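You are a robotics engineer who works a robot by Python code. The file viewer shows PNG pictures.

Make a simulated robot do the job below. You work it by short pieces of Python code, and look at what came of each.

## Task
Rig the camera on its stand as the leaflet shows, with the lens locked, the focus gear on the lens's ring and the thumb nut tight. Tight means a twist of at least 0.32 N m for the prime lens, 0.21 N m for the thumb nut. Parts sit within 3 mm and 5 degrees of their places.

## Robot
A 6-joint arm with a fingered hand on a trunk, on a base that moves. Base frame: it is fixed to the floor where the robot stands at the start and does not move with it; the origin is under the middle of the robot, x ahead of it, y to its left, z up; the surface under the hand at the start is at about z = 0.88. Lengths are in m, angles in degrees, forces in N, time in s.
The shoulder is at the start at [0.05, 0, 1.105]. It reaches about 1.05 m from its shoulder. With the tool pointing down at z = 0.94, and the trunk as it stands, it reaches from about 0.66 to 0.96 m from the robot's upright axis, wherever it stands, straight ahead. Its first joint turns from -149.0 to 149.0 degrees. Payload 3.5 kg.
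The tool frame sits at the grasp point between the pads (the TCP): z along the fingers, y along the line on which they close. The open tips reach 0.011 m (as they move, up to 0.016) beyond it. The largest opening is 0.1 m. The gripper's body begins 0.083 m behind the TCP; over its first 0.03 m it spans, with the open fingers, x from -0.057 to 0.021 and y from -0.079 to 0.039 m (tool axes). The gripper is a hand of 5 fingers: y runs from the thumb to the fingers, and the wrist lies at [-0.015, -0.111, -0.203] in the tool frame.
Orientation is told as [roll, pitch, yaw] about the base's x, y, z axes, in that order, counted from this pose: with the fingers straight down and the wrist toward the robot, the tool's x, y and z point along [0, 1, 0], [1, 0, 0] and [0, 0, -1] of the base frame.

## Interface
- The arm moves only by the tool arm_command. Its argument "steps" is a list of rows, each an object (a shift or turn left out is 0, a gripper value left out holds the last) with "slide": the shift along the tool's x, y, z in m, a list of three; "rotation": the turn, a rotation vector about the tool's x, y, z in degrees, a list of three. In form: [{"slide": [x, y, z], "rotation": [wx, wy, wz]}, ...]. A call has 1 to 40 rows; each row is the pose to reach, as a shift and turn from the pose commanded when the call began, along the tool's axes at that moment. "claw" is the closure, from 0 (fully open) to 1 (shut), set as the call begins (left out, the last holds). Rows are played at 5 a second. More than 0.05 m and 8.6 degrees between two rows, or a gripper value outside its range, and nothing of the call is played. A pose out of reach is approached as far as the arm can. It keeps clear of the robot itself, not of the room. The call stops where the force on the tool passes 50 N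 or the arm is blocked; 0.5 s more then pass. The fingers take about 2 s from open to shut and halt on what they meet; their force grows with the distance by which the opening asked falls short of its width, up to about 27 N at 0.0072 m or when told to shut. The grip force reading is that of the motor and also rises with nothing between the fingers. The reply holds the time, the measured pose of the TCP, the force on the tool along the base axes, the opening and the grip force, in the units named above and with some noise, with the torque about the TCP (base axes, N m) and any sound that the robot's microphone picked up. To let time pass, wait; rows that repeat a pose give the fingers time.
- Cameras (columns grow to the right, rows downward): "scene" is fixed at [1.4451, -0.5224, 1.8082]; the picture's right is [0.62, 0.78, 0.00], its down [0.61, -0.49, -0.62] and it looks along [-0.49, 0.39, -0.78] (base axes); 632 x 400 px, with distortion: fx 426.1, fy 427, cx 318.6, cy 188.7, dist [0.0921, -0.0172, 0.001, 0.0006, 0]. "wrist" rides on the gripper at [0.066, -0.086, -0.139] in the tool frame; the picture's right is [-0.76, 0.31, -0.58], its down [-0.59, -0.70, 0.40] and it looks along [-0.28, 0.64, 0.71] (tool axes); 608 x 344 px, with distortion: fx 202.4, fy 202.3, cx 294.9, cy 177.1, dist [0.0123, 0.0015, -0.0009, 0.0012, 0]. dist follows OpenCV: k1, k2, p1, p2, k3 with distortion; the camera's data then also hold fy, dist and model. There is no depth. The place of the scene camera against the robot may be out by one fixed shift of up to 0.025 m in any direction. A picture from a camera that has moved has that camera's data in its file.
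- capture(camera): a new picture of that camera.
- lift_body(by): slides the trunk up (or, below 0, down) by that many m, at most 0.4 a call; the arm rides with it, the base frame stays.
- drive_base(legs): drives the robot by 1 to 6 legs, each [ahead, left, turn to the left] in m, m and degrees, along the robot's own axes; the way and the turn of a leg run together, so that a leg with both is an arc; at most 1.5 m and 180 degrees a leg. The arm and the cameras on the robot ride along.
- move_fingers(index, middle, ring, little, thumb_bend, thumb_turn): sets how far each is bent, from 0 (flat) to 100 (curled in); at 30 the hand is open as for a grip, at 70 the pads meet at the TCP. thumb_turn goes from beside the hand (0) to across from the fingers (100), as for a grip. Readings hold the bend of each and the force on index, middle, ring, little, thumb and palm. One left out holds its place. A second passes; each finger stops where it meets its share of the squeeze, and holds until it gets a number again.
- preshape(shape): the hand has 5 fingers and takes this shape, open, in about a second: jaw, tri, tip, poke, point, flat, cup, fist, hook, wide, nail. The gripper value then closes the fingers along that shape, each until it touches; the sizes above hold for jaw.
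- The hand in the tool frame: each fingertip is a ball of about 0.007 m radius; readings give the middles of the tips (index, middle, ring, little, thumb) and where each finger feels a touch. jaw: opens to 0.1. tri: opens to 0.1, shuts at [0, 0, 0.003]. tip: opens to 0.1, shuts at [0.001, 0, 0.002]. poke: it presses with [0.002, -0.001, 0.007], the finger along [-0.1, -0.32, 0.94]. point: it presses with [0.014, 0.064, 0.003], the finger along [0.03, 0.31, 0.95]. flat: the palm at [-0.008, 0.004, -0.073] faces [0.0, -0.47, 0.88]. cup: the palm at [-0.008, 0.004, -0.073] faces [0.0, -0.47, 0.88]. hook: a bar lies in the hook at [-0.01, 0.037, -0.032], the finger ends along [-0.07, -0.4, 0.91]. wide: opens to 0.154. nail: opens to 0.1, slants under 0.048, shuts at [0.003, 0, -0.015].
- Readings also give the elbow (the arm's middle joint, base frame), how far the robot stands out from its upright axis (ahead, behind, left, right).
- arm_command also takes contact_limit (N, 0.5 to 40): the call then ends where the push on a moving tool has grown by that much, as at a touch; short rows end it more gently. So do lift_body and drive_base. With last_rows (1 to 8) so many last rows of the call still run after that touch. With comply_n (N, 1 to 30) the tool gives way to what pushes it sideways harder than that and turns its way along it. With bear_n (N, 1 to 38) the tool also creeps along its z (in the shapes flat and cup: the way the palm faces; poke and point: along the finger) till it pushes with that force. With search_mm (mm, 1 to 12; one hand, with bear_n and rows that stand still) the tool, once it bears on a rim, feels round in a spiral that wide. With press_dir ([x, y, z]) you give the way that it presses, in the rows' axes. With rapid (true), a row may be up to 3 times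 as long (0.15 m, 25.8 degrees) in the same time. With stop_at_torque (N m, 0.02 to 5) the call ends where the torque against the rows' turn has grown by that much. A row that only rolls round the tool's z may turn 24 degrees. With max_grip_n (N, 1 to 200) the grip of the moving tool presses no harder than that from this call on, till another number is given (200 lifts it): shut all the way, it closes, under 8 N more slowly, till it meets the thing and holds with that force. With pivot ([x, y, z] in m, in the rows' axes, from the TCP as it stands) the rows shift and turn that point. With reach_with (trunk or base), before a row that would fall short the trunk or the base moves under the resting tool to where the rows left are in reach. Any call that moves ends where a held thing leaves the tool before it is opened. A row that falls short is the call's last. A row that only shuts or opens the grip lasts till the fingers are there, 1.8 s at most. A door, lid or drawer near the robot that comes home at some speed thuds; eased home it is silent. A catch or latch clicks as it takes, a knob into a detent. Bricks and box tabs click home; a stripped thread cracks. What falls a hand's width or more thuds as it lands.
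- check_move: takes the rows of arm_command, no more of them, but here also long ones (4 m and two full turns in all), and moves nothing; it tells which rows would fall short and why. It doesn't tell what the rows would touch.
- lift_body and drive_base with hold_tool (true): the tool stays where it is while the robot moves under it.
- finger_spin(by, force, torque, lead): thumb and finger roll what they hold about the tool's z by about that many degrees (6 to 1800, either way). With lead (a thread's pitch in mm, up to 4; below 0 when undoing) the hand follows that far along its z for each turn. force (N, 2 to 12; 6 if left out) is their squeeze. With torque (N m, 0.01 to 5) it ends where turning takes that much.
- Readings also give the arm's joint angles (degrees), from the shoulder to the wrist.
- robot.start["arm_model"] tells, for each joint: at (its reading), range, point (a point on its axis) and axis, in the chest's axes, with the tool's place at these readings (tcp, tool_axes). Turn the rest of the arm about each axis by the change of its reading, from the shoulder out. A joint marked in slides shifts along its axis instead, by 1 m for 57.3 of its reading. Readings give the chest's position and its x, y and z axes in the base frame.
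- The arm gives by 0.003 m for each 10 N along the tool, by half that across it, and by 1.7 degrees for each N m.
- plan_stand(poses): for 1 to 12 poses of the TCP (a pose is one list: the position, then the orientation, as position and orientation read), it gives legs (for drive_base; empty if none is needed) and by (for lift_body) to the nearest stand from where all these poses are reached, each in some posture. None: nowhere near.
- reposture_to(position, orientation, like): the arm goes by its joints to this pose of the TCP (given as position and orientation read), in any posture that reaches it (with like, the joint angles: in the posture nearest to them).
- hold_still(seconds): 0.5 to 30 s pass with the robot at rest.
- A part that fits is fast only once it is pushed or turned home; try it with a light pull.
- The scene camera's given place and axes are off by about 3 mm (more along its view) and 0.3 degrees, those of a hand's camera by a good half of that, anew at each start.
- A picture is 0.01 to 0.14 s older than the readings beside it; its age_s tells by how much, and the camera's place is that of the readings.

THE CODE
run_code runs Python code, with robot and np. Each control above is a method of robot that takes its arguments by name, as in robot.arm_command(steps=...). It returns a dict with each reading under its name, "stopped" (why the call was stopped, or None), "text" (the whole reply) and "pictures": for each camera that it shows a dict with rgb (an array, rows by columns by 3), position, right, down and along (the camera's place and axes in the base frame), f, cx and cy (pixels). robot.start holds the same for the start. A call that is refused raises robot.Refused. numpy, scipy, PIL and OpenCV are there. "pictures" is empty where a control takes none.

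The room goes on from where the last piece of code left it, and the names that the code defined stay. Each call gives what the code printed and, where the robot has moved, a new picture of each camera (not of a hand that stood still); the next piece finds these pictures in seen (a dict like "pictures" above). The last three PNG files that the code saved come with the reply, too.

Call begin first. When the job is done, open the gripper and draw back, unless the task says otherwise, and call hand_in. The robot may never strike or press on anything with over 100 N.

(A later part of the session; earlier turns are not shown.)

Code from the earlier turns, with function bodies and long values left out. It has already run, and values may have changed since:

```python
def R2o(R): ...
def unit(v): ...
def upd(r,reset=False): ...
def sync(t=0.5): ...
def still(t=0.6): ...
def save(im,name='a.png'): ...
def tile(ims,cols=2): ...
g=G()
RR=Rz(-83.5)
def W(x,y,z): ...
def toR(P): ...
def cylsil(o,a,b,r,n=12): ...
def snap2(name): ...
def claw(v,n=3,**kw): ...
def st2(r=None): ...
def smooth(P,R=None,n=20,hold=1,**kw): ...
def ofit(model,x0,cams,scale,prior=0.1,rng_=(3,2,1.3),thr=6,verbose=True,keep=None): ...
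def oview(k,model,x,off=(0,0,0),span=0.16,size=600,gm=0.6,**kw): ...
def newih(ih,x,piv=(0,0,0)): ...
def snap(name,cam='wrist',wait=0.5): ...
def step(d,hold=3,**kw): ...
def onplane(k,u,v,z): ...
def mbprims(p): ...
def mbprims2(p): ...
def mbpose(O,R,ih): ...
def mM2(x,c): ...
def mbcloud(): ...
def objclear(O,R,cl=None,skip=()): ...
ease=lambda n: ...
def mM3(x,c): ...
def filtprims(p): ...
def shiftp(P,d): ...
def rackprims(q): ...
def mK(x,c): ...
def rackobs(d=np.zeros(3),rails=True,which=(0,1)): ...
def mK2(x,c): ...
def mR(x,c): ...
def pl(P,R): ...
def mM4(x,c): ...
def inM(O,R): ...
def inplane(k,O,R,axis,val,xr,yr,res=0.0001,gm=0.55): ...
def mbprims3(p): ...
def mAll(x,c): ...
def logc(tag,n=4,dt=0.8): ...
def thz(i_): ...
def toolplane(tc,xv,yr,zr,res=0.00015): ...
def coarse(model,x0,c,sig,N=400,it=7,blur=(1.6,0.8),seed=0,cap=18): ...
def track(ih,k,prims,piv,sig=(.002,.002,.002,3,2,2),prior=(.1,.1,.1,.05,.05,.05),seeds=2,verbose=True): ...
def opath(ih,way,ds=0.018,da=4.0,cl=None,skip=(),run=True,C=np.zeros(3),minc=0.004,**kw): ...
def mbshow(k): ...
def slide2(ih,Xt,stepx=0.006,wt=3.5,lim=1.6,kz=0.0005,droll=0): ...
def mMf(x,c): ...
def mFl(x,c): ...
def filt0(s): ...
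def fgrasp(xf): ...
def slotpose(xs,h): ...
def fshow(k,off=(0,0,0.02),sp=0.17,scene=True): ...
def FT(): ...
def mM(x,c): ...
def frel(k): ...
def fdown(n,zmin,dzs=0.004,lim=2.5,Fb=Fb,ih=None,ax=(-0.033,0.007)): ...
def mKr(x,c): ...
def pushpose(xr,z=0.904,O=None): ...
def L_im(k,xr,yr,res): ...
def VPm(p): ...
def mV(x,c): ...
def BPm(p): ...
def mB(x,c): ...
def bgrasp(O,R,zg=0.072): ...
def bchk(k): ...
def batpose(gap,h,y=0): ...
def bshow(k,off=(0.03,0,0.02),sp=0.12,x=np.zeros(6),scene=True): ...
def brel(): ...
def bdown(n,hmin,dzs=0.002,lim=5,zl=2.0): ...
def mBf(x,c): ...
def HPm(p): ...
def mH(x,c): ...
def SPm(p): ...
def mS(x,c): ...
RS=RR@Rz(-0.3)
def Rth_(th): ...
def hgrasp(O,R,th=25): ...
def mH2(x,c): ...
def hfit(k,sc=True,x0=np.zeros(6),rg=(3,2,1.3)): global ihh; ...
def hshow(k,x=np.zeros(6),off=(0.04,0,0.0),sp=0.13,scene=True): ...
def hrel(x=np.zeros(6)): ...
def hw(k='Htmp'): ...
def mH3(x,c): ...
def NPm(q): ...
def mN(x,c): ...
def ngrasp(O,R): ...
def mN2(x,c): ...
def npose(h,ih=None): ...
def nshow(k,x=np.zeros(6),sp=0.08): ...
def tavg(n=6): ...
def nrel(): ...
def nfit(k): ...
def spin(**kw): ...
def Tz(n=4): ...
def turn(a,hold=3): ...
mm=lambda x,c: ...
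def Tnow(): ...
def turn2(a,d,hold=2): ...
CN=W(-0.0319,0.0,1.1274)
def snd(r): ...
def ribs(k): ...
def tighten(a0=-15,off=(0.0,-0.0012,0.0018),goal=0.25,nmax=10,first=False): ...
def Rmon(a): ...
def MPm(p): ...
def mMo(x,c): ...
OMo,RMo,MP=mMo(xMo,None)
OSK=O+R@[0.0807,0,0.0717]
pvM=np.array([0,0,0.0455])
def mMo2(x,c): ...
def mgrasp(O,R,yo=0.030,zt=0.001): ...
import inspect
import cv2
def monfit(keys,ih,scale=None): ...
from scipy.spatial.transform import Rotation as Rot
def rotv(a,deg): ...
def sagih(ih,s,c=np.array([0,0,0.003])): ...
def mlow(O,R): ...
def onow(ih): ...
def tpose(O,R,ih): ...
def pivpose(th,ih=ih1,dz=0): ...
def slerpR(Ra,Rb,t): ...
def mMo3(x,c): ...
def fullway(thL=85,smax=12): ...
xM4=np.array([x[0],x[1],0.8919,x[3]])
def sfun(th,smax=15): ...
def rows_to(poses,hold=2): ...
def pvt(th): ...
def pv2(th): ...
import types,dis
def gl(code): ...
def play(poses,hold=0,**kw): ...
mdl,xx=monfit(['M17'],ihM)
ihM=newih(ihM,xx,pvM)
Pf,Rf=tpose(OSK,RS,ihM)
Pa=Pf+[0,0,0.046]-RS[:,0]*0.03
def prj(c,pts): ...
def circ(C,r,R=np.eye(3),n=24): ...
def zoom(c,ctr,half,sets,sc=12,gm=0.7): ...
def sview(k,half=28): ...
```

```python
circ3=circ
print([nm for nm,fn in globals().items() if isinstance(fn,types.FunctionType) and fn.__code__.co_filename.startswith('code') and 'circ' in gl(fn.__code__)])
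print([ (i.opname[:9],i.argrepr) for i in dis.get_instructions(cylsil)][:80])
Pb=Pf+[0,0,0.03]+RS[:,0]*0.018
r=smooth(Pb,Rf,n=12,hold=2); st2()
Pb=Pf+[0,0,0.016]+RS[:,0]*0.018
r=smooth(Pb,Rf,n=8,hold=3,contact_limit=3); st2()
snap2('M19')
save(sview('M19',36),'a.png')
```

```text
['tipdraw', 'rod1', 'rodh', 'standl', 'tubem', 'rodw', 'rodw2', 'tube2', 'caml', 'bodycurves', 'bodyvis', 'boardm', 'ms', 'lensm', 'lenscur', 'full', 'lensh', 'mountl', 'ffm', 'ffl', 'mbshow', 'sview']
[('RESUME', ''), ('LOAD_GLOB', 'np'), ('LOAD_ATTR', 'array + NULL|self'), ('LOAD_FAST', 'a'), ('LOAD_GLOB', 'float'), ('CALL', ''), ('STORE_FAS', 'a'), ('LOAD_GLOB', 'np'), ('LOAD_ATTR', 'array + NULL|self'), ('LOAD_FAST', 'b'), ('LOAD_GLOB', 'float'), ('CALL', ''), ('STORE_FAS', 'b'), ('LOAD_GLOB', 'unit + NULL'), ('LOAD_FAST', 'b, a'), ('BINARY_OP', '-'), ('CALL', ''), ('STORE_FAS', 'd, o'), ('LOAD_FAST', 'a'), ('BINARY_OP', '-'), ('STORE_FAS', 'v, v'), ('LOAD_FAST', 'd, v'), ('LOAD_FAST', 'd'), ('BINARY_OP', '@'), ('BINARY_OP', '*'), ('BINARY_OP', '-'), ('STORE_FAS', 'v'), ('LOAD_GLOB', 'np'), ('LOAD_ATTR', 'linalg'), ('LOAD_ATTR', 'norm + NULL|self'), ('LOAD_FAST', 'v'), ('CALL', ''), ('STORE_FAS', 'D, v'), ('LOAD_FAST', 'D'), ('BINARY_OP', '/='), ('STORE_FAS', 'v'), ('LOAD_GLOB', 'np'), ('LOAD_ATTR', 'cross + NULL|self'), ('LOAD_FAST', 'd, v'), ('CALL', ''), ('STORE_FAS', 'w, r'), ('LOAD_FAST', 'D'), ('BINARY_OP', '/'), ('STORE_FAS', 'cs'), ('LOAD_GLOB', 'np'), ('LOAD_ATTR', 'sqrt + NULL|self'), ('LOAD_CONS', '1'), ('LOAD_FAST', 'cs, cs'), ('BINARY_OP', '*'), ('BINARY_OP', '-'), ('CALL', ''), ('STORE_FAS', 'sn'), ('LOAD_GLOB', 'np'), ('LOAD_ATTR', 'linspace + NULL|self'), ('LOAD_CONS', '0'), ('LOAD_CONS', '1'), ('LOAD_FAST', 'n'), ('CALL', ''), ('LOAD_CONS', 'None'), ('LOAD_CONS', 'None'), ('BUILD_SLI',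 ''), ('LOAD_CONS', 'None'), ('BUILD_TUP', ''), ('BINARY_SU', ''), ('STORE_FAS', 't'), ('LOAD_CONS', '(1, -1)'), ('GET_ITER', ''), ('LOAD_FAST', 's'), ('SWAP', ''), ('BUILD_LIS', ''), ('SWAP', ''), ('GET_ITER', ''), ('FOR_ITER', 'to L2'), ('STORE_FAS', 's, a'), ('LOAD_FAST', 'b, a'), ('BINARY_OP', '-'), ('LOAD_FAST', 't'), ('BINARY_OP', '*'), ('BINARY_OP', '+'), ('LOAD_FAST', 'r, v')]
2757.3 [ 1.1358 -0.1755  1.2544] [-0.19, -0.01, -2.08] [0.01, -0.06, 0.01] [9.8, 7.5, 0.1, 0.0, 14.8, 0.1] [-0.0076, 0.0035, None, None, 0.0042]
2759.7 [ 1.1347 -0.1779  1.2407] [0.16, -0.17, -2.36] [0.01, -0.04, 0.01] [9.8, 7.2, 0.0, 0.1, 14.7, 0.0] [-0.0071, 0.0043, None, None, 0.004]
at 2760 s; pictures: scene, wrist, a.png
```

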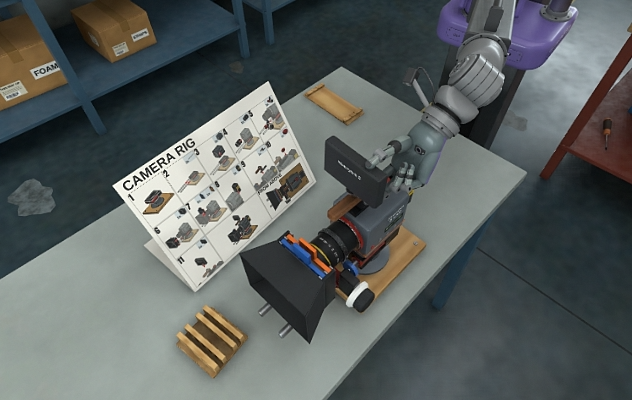

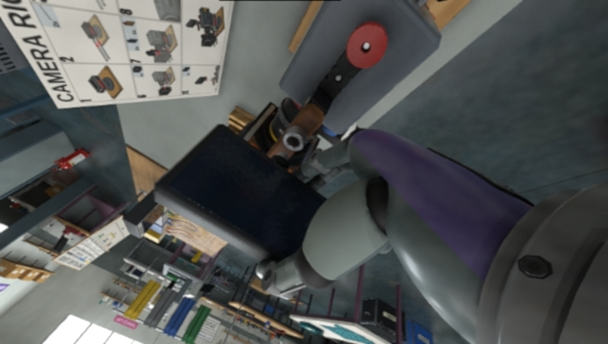

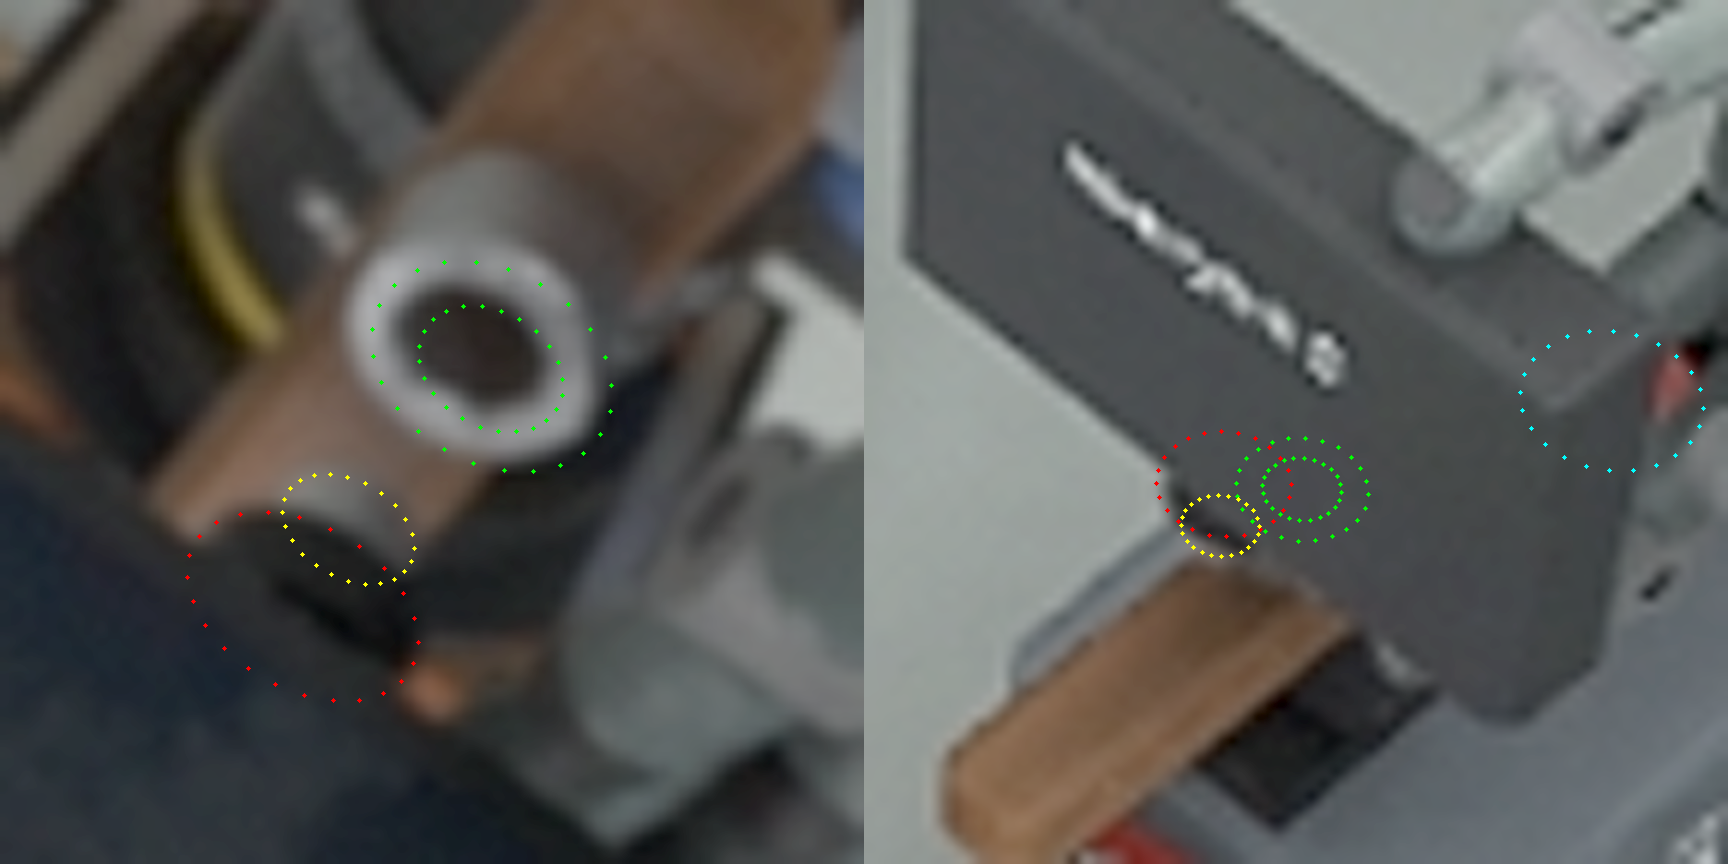

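```python
def circ(c,ax,r,n=24,*a,**k):
    ax=unit(np.array(ax,float)); u=unit(np.cross(ax,[0,0,1.]) if abs(ax[2])<0.9 else np.cross(ax,[1.,0,0])); v=np.cross(ax,u)
    t=np.linspace(0,2*np.pi,n,endpoint=False)[:,None]
    return np.array(c)+r*(np.cos(t)*u+np.sin(t)*v)
def sview(k,half=28,C=None):
    O,R=onow(ihM); C=OSK if C is None else C
    sets=[(circ3(C,0.010),(0,255,0)),(circ3(C,0.006),(0,255,0)),(circ3(O,0.0099,R),(255,0,0)),(circ3(O-R[:,2]*0.01,0.0058,R),(255,255,0))]
    return tile([zoom(g.snaps[k],C+[0,0,0.01],half,sets),zoom(g.snaps[k+'s'],C+[0,0,0.01],half,sets)],2)
from scipy.ndimage import map_coordinates
from scipy.optimize import minimize
def ringscore(c,C,ri=0.006,ro=0.010,mask=None):
    G=c['rgb'].astype(float).mean(2)
    def s(r):
        p=prj(c,circ3(C,r,n=48)); v=map_coordinates(G,[p[:,1],p[:,0]],order=3)
        return v
    v=2*s((ri+ro)/2)-s(ri-0.002)-s(ro+0.002)
    return v.mean()
for k in ['M19']:
    c=g.snaps[k]
    for z in [1.1784,1.1804,1.1824]:
        res=minimize(lambda p:-ringscore(c,np.array([OSK[0]+p[0]*1e-3,OSK[1]+p[1]*1e-3,z])),[0,0],method='Nelder-Mead',options={'initial_simplex':[[0,0],[1,0],[0,1]]})
        C=np.array([OSK[0]+res.x[0]*1e-3,OSK[1]+res.x[1]*1e-3,z]); print(k,z,np.round(toR(C),4),-res.fun)
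        if z==1.1804: C19=C
mdl,xx=monfit(['M19'],ihM); ihn_=newih(ihM,xx,pvM)
for ih_ in (ihM,ihn_):
    O,R=onow(ih_); print('stud tip',np.round(toR(O-R[:,2]*0.01),4),np.round(np.degrees(Rot.from_matrix(RS.T@R).as_rotvec()),1))
print(toR(np.array(g.snaps['M19']['position'])), g.snaps['M19']['tP'],g.P)
save(sview('M19',30,C19),'a.png')
```

```text
M19 1.1784 [ 0.0507 -0.0024  1.1784] 155.11375844505122
M19 1.1804 [ 0.0489 -0.0027  1.1804] 158.45907338769382
M19 1.1824 [ 0.047  -0.0029  1.1824] 161.04549474747037
fit [ 0.0007 -0.0008 -0.0004  1.3751  0.8007  1.5176] n [141] med 0.19
stud tip [ 0.0673 -0.0015  1.1865] [ 0.   0.  -0.2]
stud tip [ 0.0673 -0.001   1.1862] [1.4 0.8 1.3]
[-0.0788 -0.0209  1.3237] [ 1.1349 -0.1776  1.2403] [ 1.1349 -0.1776  1.2403]
at 2760 s; pictures: a.png
```

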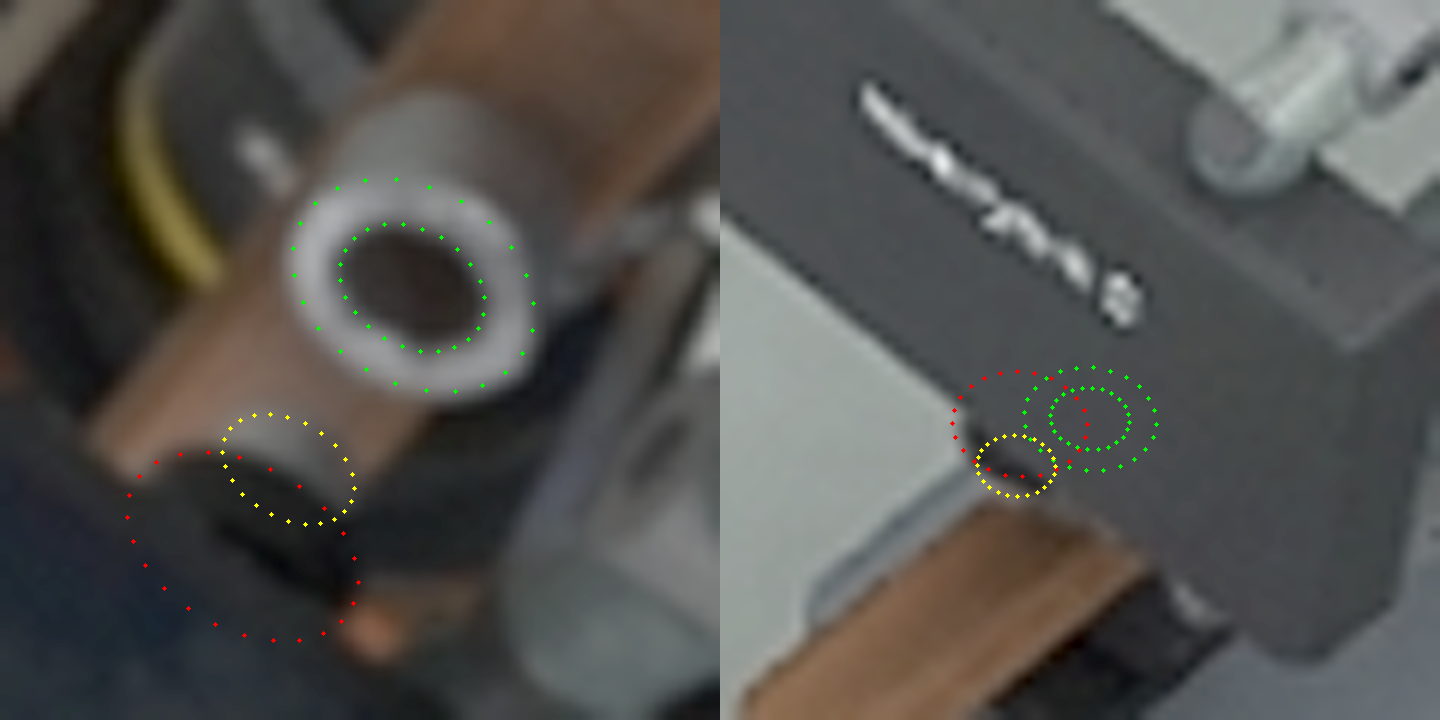

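```python
ihM=newih(ihM,xx*0.5,pvM)
Pf,Rf=tpose(C19,RS,ihM)
dP=g.cP-g.P; print(dP)
r=smooth(Pf+[0,0,0.016],Rf,n=8,hold=3,contact_limit=3); st2()
r=smooth(Pf+[0,0,0.013],Rf,n=3,hold=4,contact_limit=3); st2()
snap2('M20')
O,R=onow(ihM); print('stud tip',np.round(toR(O-R[:,2]*0.01),4),np.round(np.degrees(Rot.from_matrix(RS.T@R).as_rotvec()),1))
save(sview('M20',30,C19),'a.png')
```

```text
[ 0.0009  0.     -0.0002]
2762.6 [ 1.1322 -0.1605  1.2406] [-0.38, 0.11, -1.8] [0.0, -0.09, 0.0] [9.7, 7.3, 0.0, 0.0, 14.9, 0.0] [-0.0071, 0.0046, None, None, 0.0037]
2764.2 [ 1.1314 -0.1592  1.2361] [-0.09, 0.01, -2.05] [-0.01, -0.07, 0.0] [9.8, 7.5, 0.0, 0.1, 15.1, 0.1] [-0.007, 0.0045, None, None, 0.0045]
stud tip [ 0.0488 -0.0023  1.1833] [ 0.1 -0.1  0.1]
at 2765 s; pictures: scene, wrist, a.png
```

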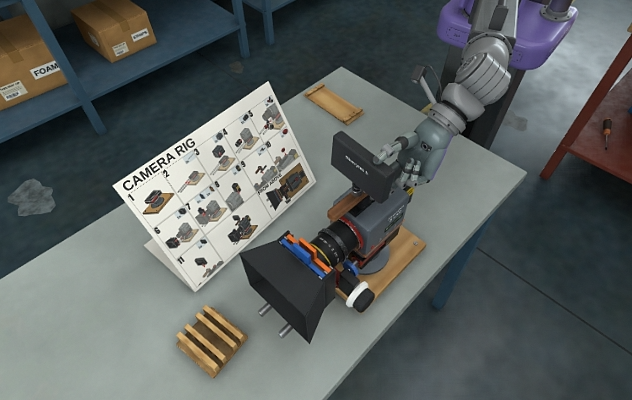

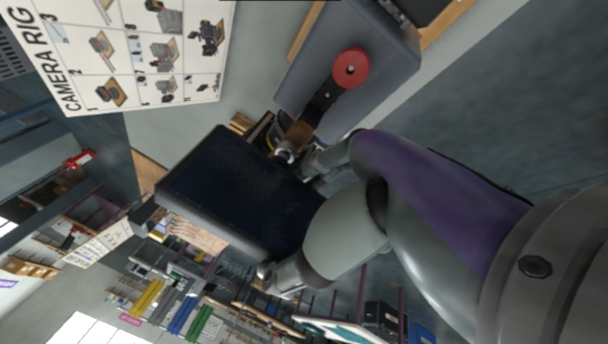

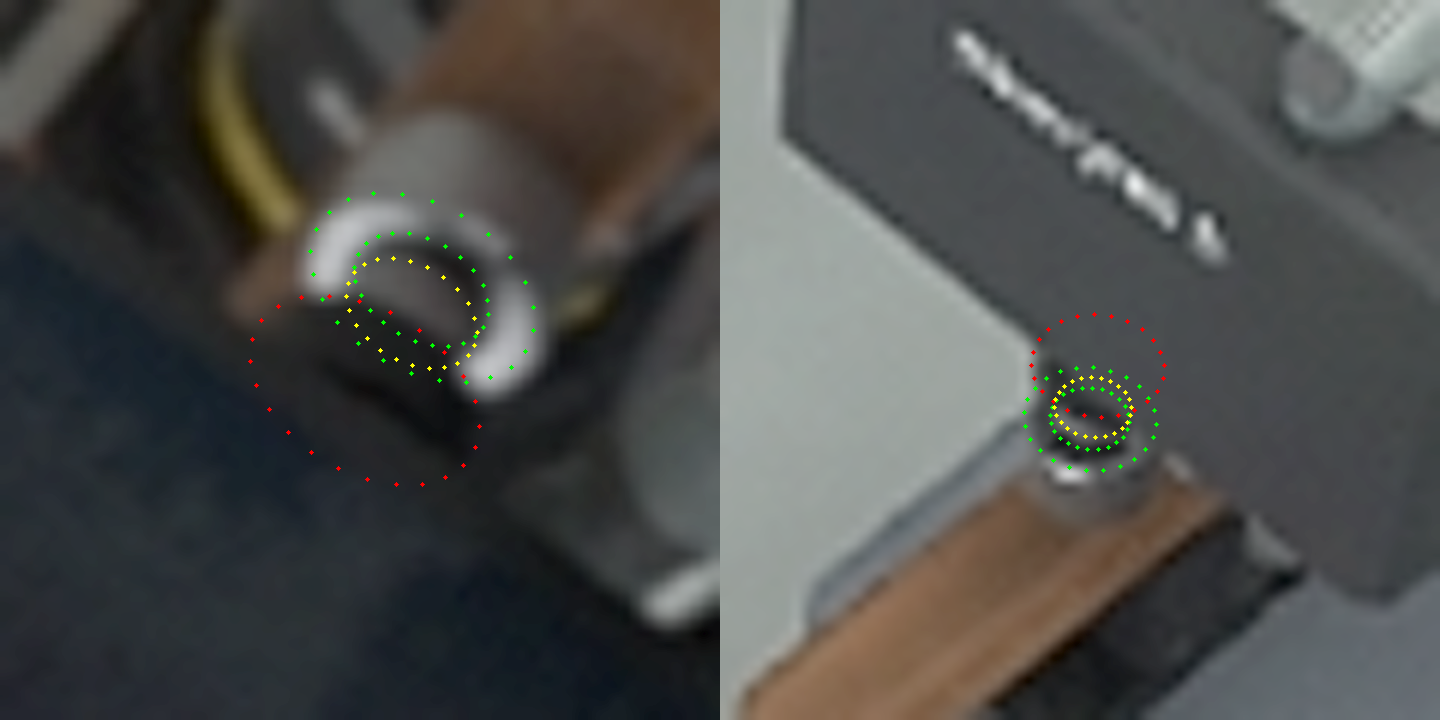

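```python
Fb=np.array(RR.T@np.array(still(1.0)['mean force'])); print(Fb)
def mdown(n,dz=0.001,lim=2.5):
    for i in range(n):
        F=step([0,0,-dz],hold=4)-Fb
        O,R=onow(ihM)
        print(np.round(toR(O-R[:,2]*0.01),4),np.round(F,2),g.r['torque'],g.r['finger forces'],snd(g.r) if 'sound' in g.r['text'] else '')
        if F[2]>lim or np.hypot(F[0],F[1])>2.5: break
mdown(8)
snap2('M21')
save(sview('M21',30,C19),'a.png')
```

```text
[-0.0401  0.2663 -1.83  ]
[ 0.0488 -0.0024  1.1825] [-0.06 -0.36  0.1 ] [0.02, -0.06, -0.01] [9.8, 7.6, 0.1, 0.0, 15.0, 0.1] 
[ 0.0487 -0.0008  1.1825] [-0.04 -0.04 -0.26] [0.04, -0.05, 0.0] [9.9, 7.1, 0.0, 0.1, 14.9, 0.0] 
[ 0.0482 -0.002   1.1807] [0.61 0.29 0.92] [-0.03, -0.05, 0.03] [9.1, 6.9, 0.0, 0.1, 15.5, 0.1] 
[ 0.0491 -0.0033  1.1796] [ 0.31 -0.05 -0.05] [0.0, -0.06, 0.0] [9.8, 7.5, 0.0, 0.0, 15.0, 0.1] 
[ 0.0486 -0.0019  1.1787] [ 0.32 -0.5  -0.16] [0.0, -0.04, -0.02] [9.7, 7.5, 0.0, 0.0, 15.1, 0.0] 
[ 0.0488 -0.0014  1.1776] [ 0.71 -0.45 -0.09] [-0.03, -0.06, 0.02] [9.7, 7.6, 0.1, 0.0, 15.1, 0.1] 
[ 0.0484 -0.002   1.1766] [ 0.63  0.2  -0.28] [-0.04, -0.11, 0.05] [9.7, 7.4, 0.1, 0.1, 15.2, 0.0] 
[ 0.0491 -0.0025  1.1751] [0.7  1.52 0.62] [-0.05, -0.11, 0.05] [9.6, 7.1, 0.1, 0.0, 15.4, 0.0]
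at 2775 s; pictures: scene, wrist, a.png
```

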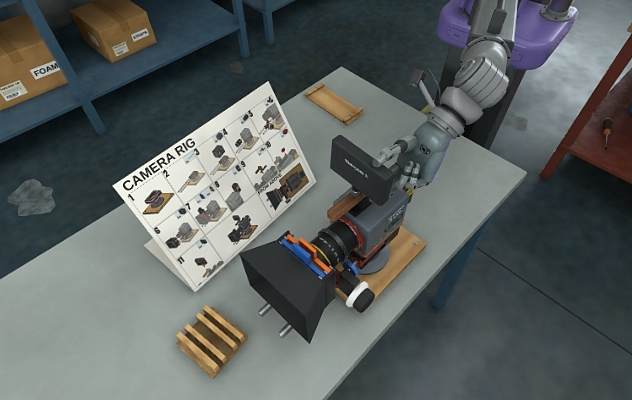

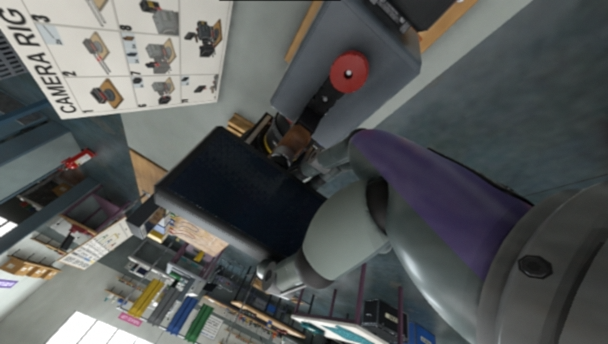

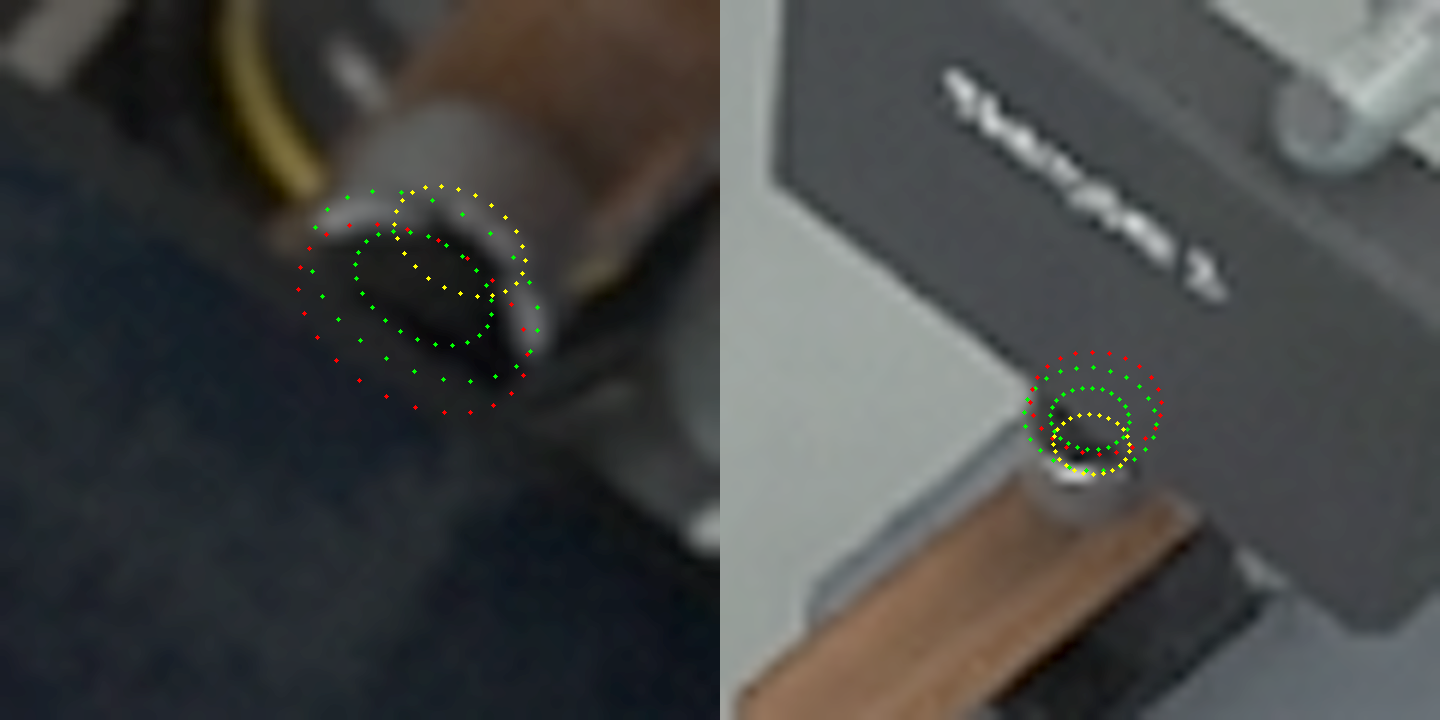

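```python
def mdown2(n,dz=0.001,lim=3.5,F=np.zeros(3)):
    for i in range(n):
        d_=np.clip(F[:2]*0.0003,-0.0006,0.0006)*(np.abs(F[:2])>0.5)
        F=step([d_[0],d_[1],-dz],hold=4)-Fb
        O,R=onow(ihM)
        print(np.round(toR(O-R[:,2]*0.01),4),np.round(F,2),g.r['torque'],g.r['finger forces'],[l for l in g.r['text'].split('\n') if 'sound' in l or 'heard' in l])
        if F[2]>lim or np.hypot(F[0],F[1])>3.5: break
    return F
F=mdown2(9,F=np.array([0.7,1.5,0]))
snap2('M22')
save(sview('M22',30,C19),'a.png')
```

```text
[ 0.0485 -0.0017  1.1751] [ 0.22 -0.32 -0.31] [0.01, -0.01, 0.05] [9.9, 7.6, 0.1, 0.0, 15.0, 0.0] []
[ 0.0501 -0.0023  1.1748] [-0.    0.49 -0.37] [0.04, -0.09, 0.0] [10.0, 7.9, 0.0, 0.1, 15.2, 0.0] []
[ 0.049  -0.0034  1.1728] [ 0.33 -0.3   0.06] [0.01, -0.06, 0.05] [9.8, 7.8, 0.1, 0.0, 15.3, 0.1] []
[ 0.0494 -0.0011  1.1727] [ 1.19 -1.59  2.2 ] [0.18, -0.12, -0.02] [9.4, 6.5, 0.1, 0.0, 16.2, 0.0] ['heard: snap']
[ 0.0499 -0.0029  1.1699] [ 1.14 -0.97  4.83] [0.18, -0.19, 0.02] [8.2, 6.0, 0.0, 0.0, 16.9, 0.1] []
at 2781 s; pictures: scene, wrist, a.png
```

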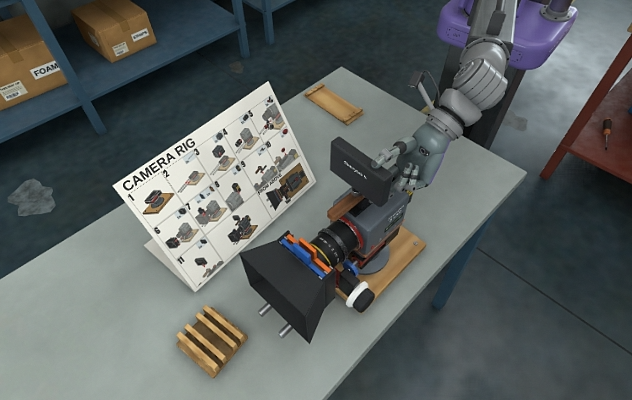

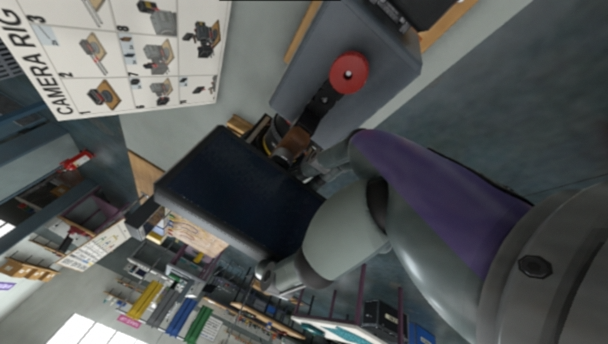

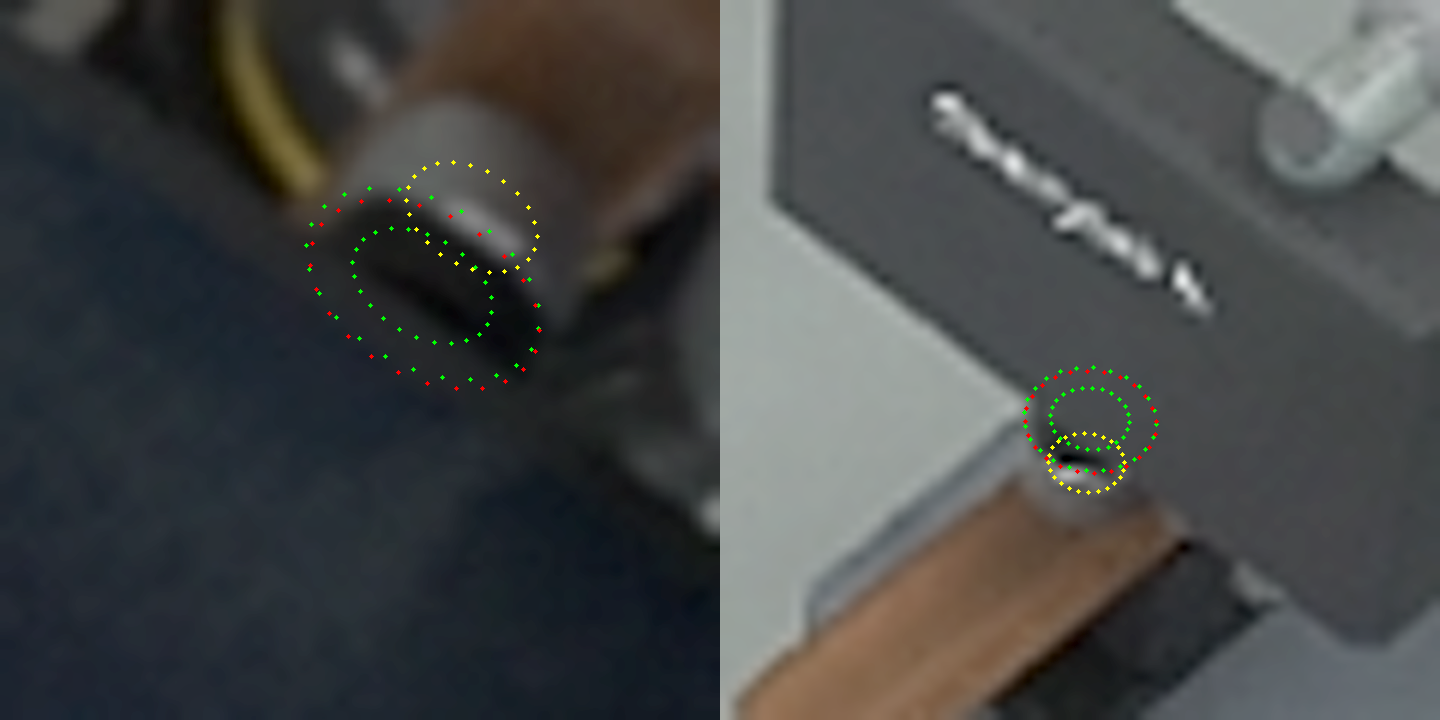

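```python
def rep(F):
    O,R=onow(ihM)
    print(np.round(toR(O-R[:,2]*0.01),4),np.round(F,2),g.r['torque'],g.r['finger forces'],[l for l in g.r['text'].split('\n') if 'sound' in l or 'heard' in l])
F=step([0.0002,-0.0002,-0.0008],hold=4)-Fb; rep(F)
snap2('M23')
for i in range(7):
    F=step([0,0,0.0008],hold=4)-Fb; rep(F)
    if F[2]<-2.0: break
snap2('M24')
save(tile([sview('M23',30,C19),sview('M24',30,C19)],1),'a.png')
```

```text
[ 0.0499 -0.003   1.1696] [ 0.94 -1.05  5.5 ] [0.15, -0.2, -0.03] [8.2, 5.8, 0.1, 0.0, 17.2, 0.0] []
[ 0.0499 -0.0032  1.1698] [-0.04 -0.33  3.92] [0.13, -0.23, 0.0] [8.6, 6.4, 0.1, 0.0, 16.6, 0.1] []
[ 0.0506 -0.0043  1.1719] [-0.9   1.01  1.41] [0.16, -0.25, -0.02] [9.5, 7.2, 0.1, 0.0, 15.1, 0.0] []
[ 0.0506 -0.004   1.172 ] [-1.41 -0.82 -0.25] [0.16, -0.22, -0.05] [10.0, 7.3, 0.0, 0.0, 14.5, 0.1] []
[ 0.0504 -0.0038  1.172 ] [-1.73 -1.83 -0.11] [0.19, -0.21, -0.03] [10.1, 7.5, 0.1, 0.1, 14.5, 0.0] []
[ 0.0476 -0.0035  1.173 ] [-2.05 -2.21 -1.32] [0.14, -0.22, -0.06] [10.3, 7.9, 0.0, 0.0, 14.0, 0.0] []
[ 0.0492 -0.0028  1.1732] [-1.55 -0.85 -3.29] [0.15, -0.31, -0.07] [10.6, 8.7, 0.1, 0.0, 13.2, 0.0] []
at 2790 s; pictures: scene, wrist, a.png
```

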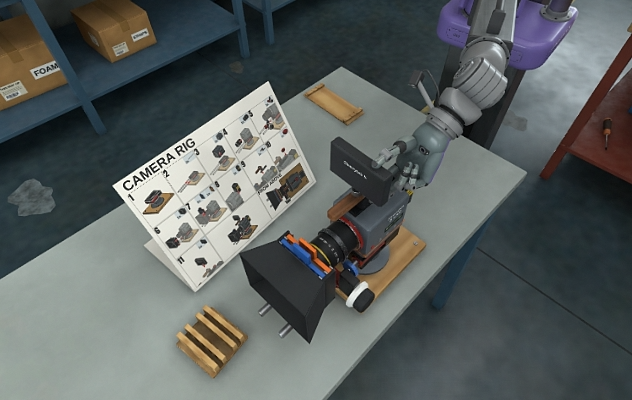

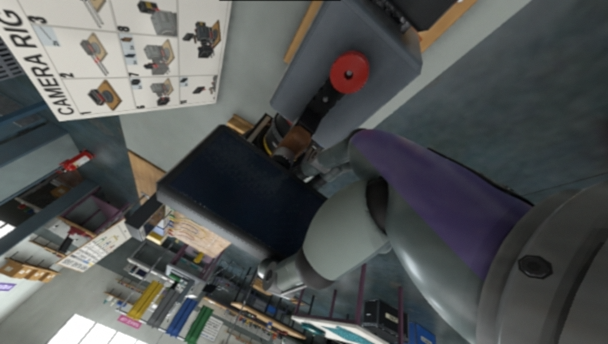

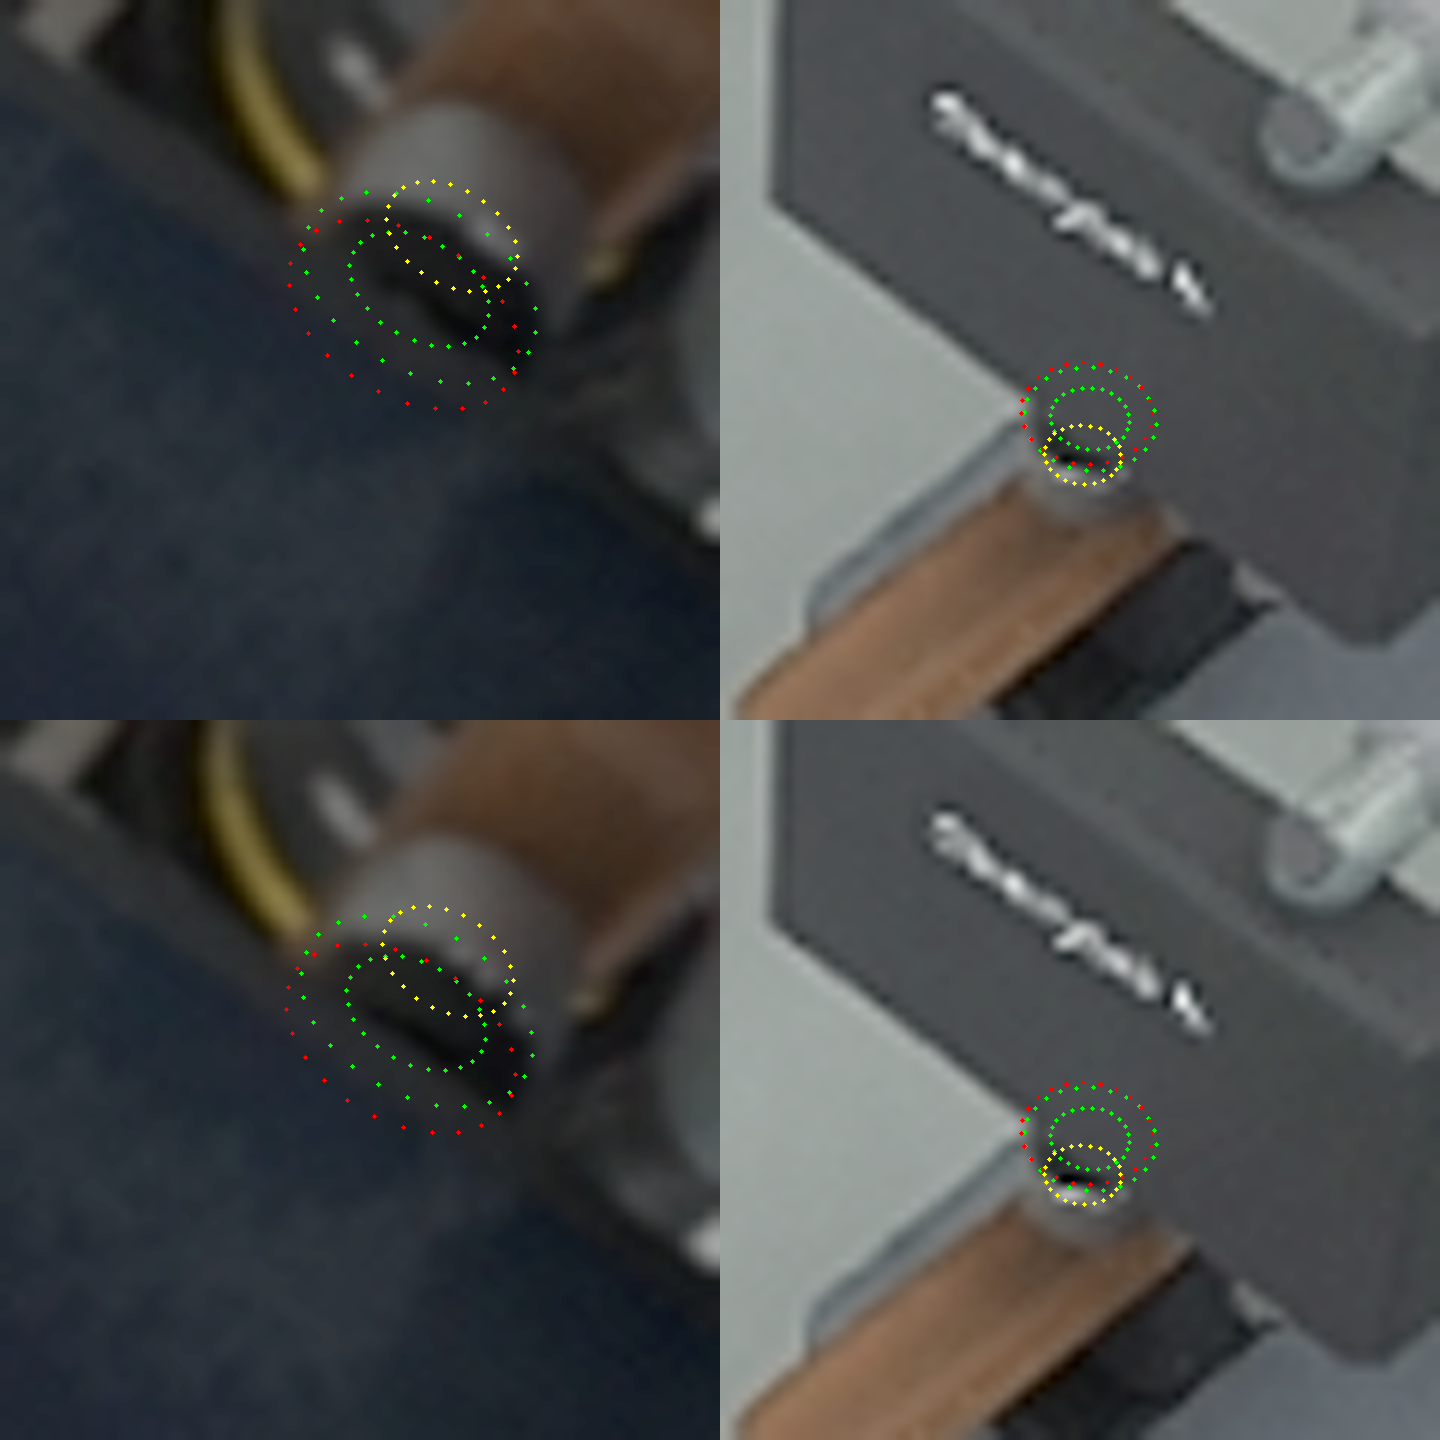

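```python
F=step([-0.0003,-0.0003,-0.0028],hold=4)-Fb; rep(F)
claw(0.14,n=7); st2(); print(g.r['gripper_width'],g.r['fingertips'])
if max(g.r['finger forces'])<0.6:
    r=smooth(g.cP-g.cR[:,2]*0.03+RS[:,1]*0.002,g.cR,n=10,hold=2,contact_limit=3); st2()
    if r['stopped'] is None:
        r=smooth(g.cP-g.cR[:,2]*0.03+[0,0,0.015],g.cR,n=8,hold=2); st2()
snap2('M25')
```

```text
[ 0.0497 -0.0032  1.1718] [0.61 0.02 3.89] [0.15, -0.22, -0.03] [8.3, 6.5, 0.1, 0.0, 16.8, 0.0] []
2794.0 [ 1.1314 -0.16    1.2252] [-0.02, -0.14, -0.13] [-0.01, -0.01, 0.0] [0.0, 0.0, 0.1, 0.1, 0.0, 0.0] []
0.0814 [[0.0078, 0.0493, 0.002], [-0.0094, 0.0498, 0.0041], [-0.0237, -0.0169, -0.0412], [-0.0331, -0.0159, -0.0486], [0.0005, -0.0506, 0.0036]]
2796.6 [ 1.1336 -0.1297  1.2243] [-0.03, 0.37, 0.13] [0.0, 0.03, 0.01] [0.0, 0.0, 0.0, 0.1, 0.0, 0.0] []
2798.8 [ 1.1327 -0.0991  1.2382] [-0.18, 0.21, -0.07] [0.01, 0.01, -0.02] [0.0, 0.1, 0.0, 0.0, 0.1, 0.0] []
at 2799 s; pictures: scene, wrist
```

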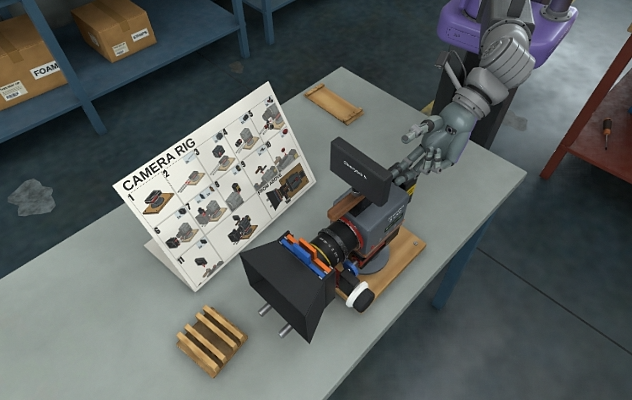

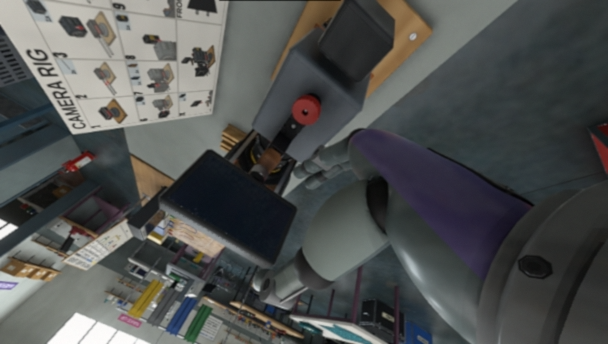

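```python
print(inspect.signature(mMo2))
t_=mMo2(xM4,g.snaps['M25']); print(type(t_),len(t_),[type(a) for a in t_])
MPs=[p for p in MP[1:]]
def mMon(x,c):
    R=RS@Rot.from_rotvec(np.radians(x[3:6])).as_matrix(); O=W(*x[:3])
    return (O,R,MPs)
x0=np.r_[toR(OSK),0,0,0]
try:
    for ks in (['M25'],['M25s'],['M25','M25s']):
        xx=ofit(mMon,x0,[g.snaps[k] for k in ks],np.array([0.002,0.002,0.002,2,2,2]))
    save(tile([oview('M25',mMon,xx,off=(0,0,0.04),span=0.2),oview('M25s',mMon,xx,off=(0,0,0.04),span=0.2)],2),'a.png')
except Exception as e:
    import traceback; traceback.print_exc()
```

```text
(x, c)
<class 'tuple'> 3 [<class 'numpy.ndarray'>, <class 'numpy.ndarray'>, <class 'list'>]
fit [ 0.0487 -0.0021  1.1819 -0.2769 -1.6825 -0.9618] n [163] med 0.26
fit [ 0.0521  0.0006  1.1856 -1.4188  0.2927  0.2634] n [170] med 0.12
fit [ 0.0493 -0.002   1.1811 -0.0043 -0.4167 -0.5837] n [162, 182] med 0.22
at 2799 s; pictures: a.png
```

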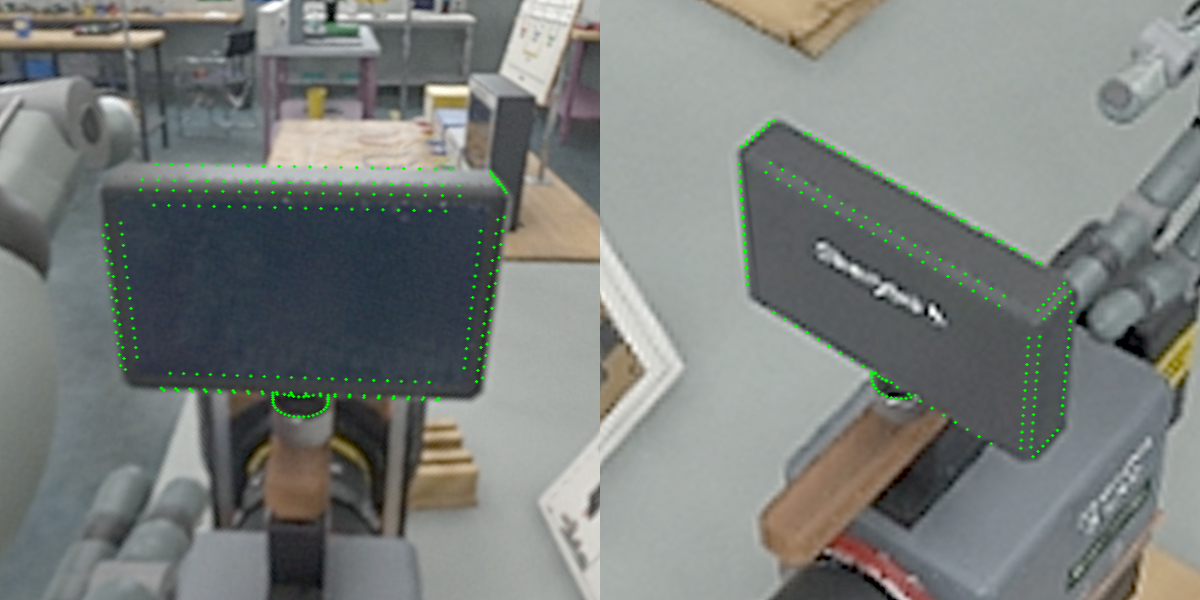

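```python
def consts(code):
    out=[]
    for cc in code.co_consts:
        if isinstance(cc,types.CodeType): out+=consts(cc)
        elif isinstance(cc,(str,tuple)): out.append(cc)
    return out
for nm in ['show','st2','snd','push','fpush','step','slide','slide2','fdown','bdown','twist','search','goto','smooth','moveobj','opath']:
    fn=globals()[nm]; print(nm,fn.__code__.co_filename,consts(fn.__code__), sorted(gl(fn.__code__)&{'show','st2','snd'}))
print(vars(g).keys() if hasattr(g,'__dict__') else dir(g))
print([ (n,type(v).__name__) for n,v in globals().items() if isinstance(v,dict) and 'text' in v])
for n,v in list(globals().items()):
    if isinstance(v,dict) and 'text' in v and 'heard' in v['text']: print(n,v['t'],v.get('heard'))
```

```text
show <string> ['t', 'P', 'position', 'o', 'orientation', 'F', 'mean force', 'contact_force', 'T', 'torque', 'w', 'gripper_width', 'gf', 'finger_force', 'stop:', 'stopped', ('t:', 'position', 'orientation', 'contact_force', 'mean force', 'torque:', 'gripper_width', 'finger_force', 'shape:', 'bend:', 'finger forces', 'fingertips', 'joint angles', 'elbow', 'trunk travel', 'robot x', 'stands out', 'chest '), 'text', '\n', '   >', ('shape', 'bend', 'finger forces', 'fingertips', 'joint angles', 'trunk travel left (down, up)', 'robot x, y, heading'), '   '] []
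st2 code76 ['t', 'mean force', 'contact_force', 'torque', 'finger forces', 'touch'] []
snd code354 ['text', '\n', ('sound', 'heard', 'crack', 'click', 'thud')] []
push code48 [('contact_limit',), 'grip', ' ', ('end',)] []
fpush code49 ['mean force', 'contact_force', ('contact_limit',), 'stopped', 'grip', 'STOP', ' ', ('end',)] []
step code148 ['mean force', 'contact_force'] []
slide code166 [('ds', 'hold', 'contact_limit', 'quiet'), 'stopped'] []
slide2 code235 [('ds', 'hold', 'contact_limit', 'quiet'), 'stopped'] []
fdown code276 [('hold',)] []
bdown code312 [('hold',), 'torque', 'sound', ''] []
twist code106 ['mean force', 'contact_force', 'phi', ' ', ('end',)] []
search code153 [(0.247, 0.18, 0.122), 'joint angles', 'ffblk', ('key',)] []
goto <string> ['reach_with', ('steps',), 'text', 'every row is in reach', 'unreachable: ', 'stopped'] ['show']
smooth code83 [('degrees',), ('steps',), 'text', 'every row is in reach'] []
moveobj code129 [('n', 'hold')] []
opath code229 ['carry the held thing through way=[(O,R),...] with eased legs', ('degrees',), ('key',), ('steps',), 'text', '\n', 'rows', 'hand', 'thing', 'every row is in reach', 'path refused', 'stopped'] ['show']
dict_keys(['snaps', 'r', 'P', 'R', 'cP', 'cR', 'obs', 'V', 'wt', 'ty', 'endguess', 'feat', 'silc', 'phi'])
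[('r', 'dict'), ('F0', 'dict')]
at 2799 s; pictures: none, as the robot has not moved
```

```python
keys=[k for k in g.snaps if k.endswith('s') and g.snaps[k]['rgb'].shape[0]==400]
i0=keys.index('n13s'); ks=keys[i0:]
print(ks)
sel=['n21s','n23s','n25s','u1s','u5s','u6s','fa0s','fa6s','fo15s','rk9s','bt0s','M25s']
ims=[]
for k in sel:
    im=cv2.resize(g.snaps[k]['rgb'][200:360,225:405],None,fx=2.5,fy=2.5,interpolation=cv2.INTER_CUBIC).copy()
    cv2.putText(im,k,(5,20),0,0.7,(255,0,0),2); ims.append(im)
save(tile(ims,4),'a.png')
```

```text
['n13s', 'n14s', 'n15s', 'n16s', 'n18s', 'n19s', 'n21s', 'n22s', 'n23s', 'n24s', 'n25s', 'u1s', 'u5s', 'u6s', 'fa0s', 'fa1s', 'fa2s', 'fa3s', 'fa4s', 'fa5s', 'fa6s', 'fo0s', 'fo1s', 'fo2s', 'fo3s', 'fo4s', 'fo5s', 'fo6s', 'fo7s', 'fo8s', 'fo9s', 'fo10s', 'fo11s', 'fo12s', 'fo13s', 'fo14s', 'fo15s', 'rk9s', 'v0s', 'bt0s', 'bt5s', 'bt6s', 'bt10s', 'bt11s', 'bt12s', 'bt13s', 'bt14s', 'bt15s', 'bt16s', 'H5s', 'H6s', 'H7s', 'H8s', 'H9s', 'H10s', 'H11s', 'H12s', 'H13s', 'H14s', 'H15s', 'H16s', 'H17s', 'N3s', 'N6s', 'N7s', 'N8s', 'N9s', 'N10s', 'N11s', 'N12s', 'N14s', 'N19s', 'N20s', 'M4s', 'M5s', 'M6s', 'M7s', 'M8s', 'M9s', 'M10s', 'M11s', 'M12s', 'M14s', 'M15s', 'M16s', 'M18s', 'M19s', 'M20s', 'M21s', 'M22s', 'M23s', 'M24s', 'M25s']
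at 2799 s; pictures: a.png
```

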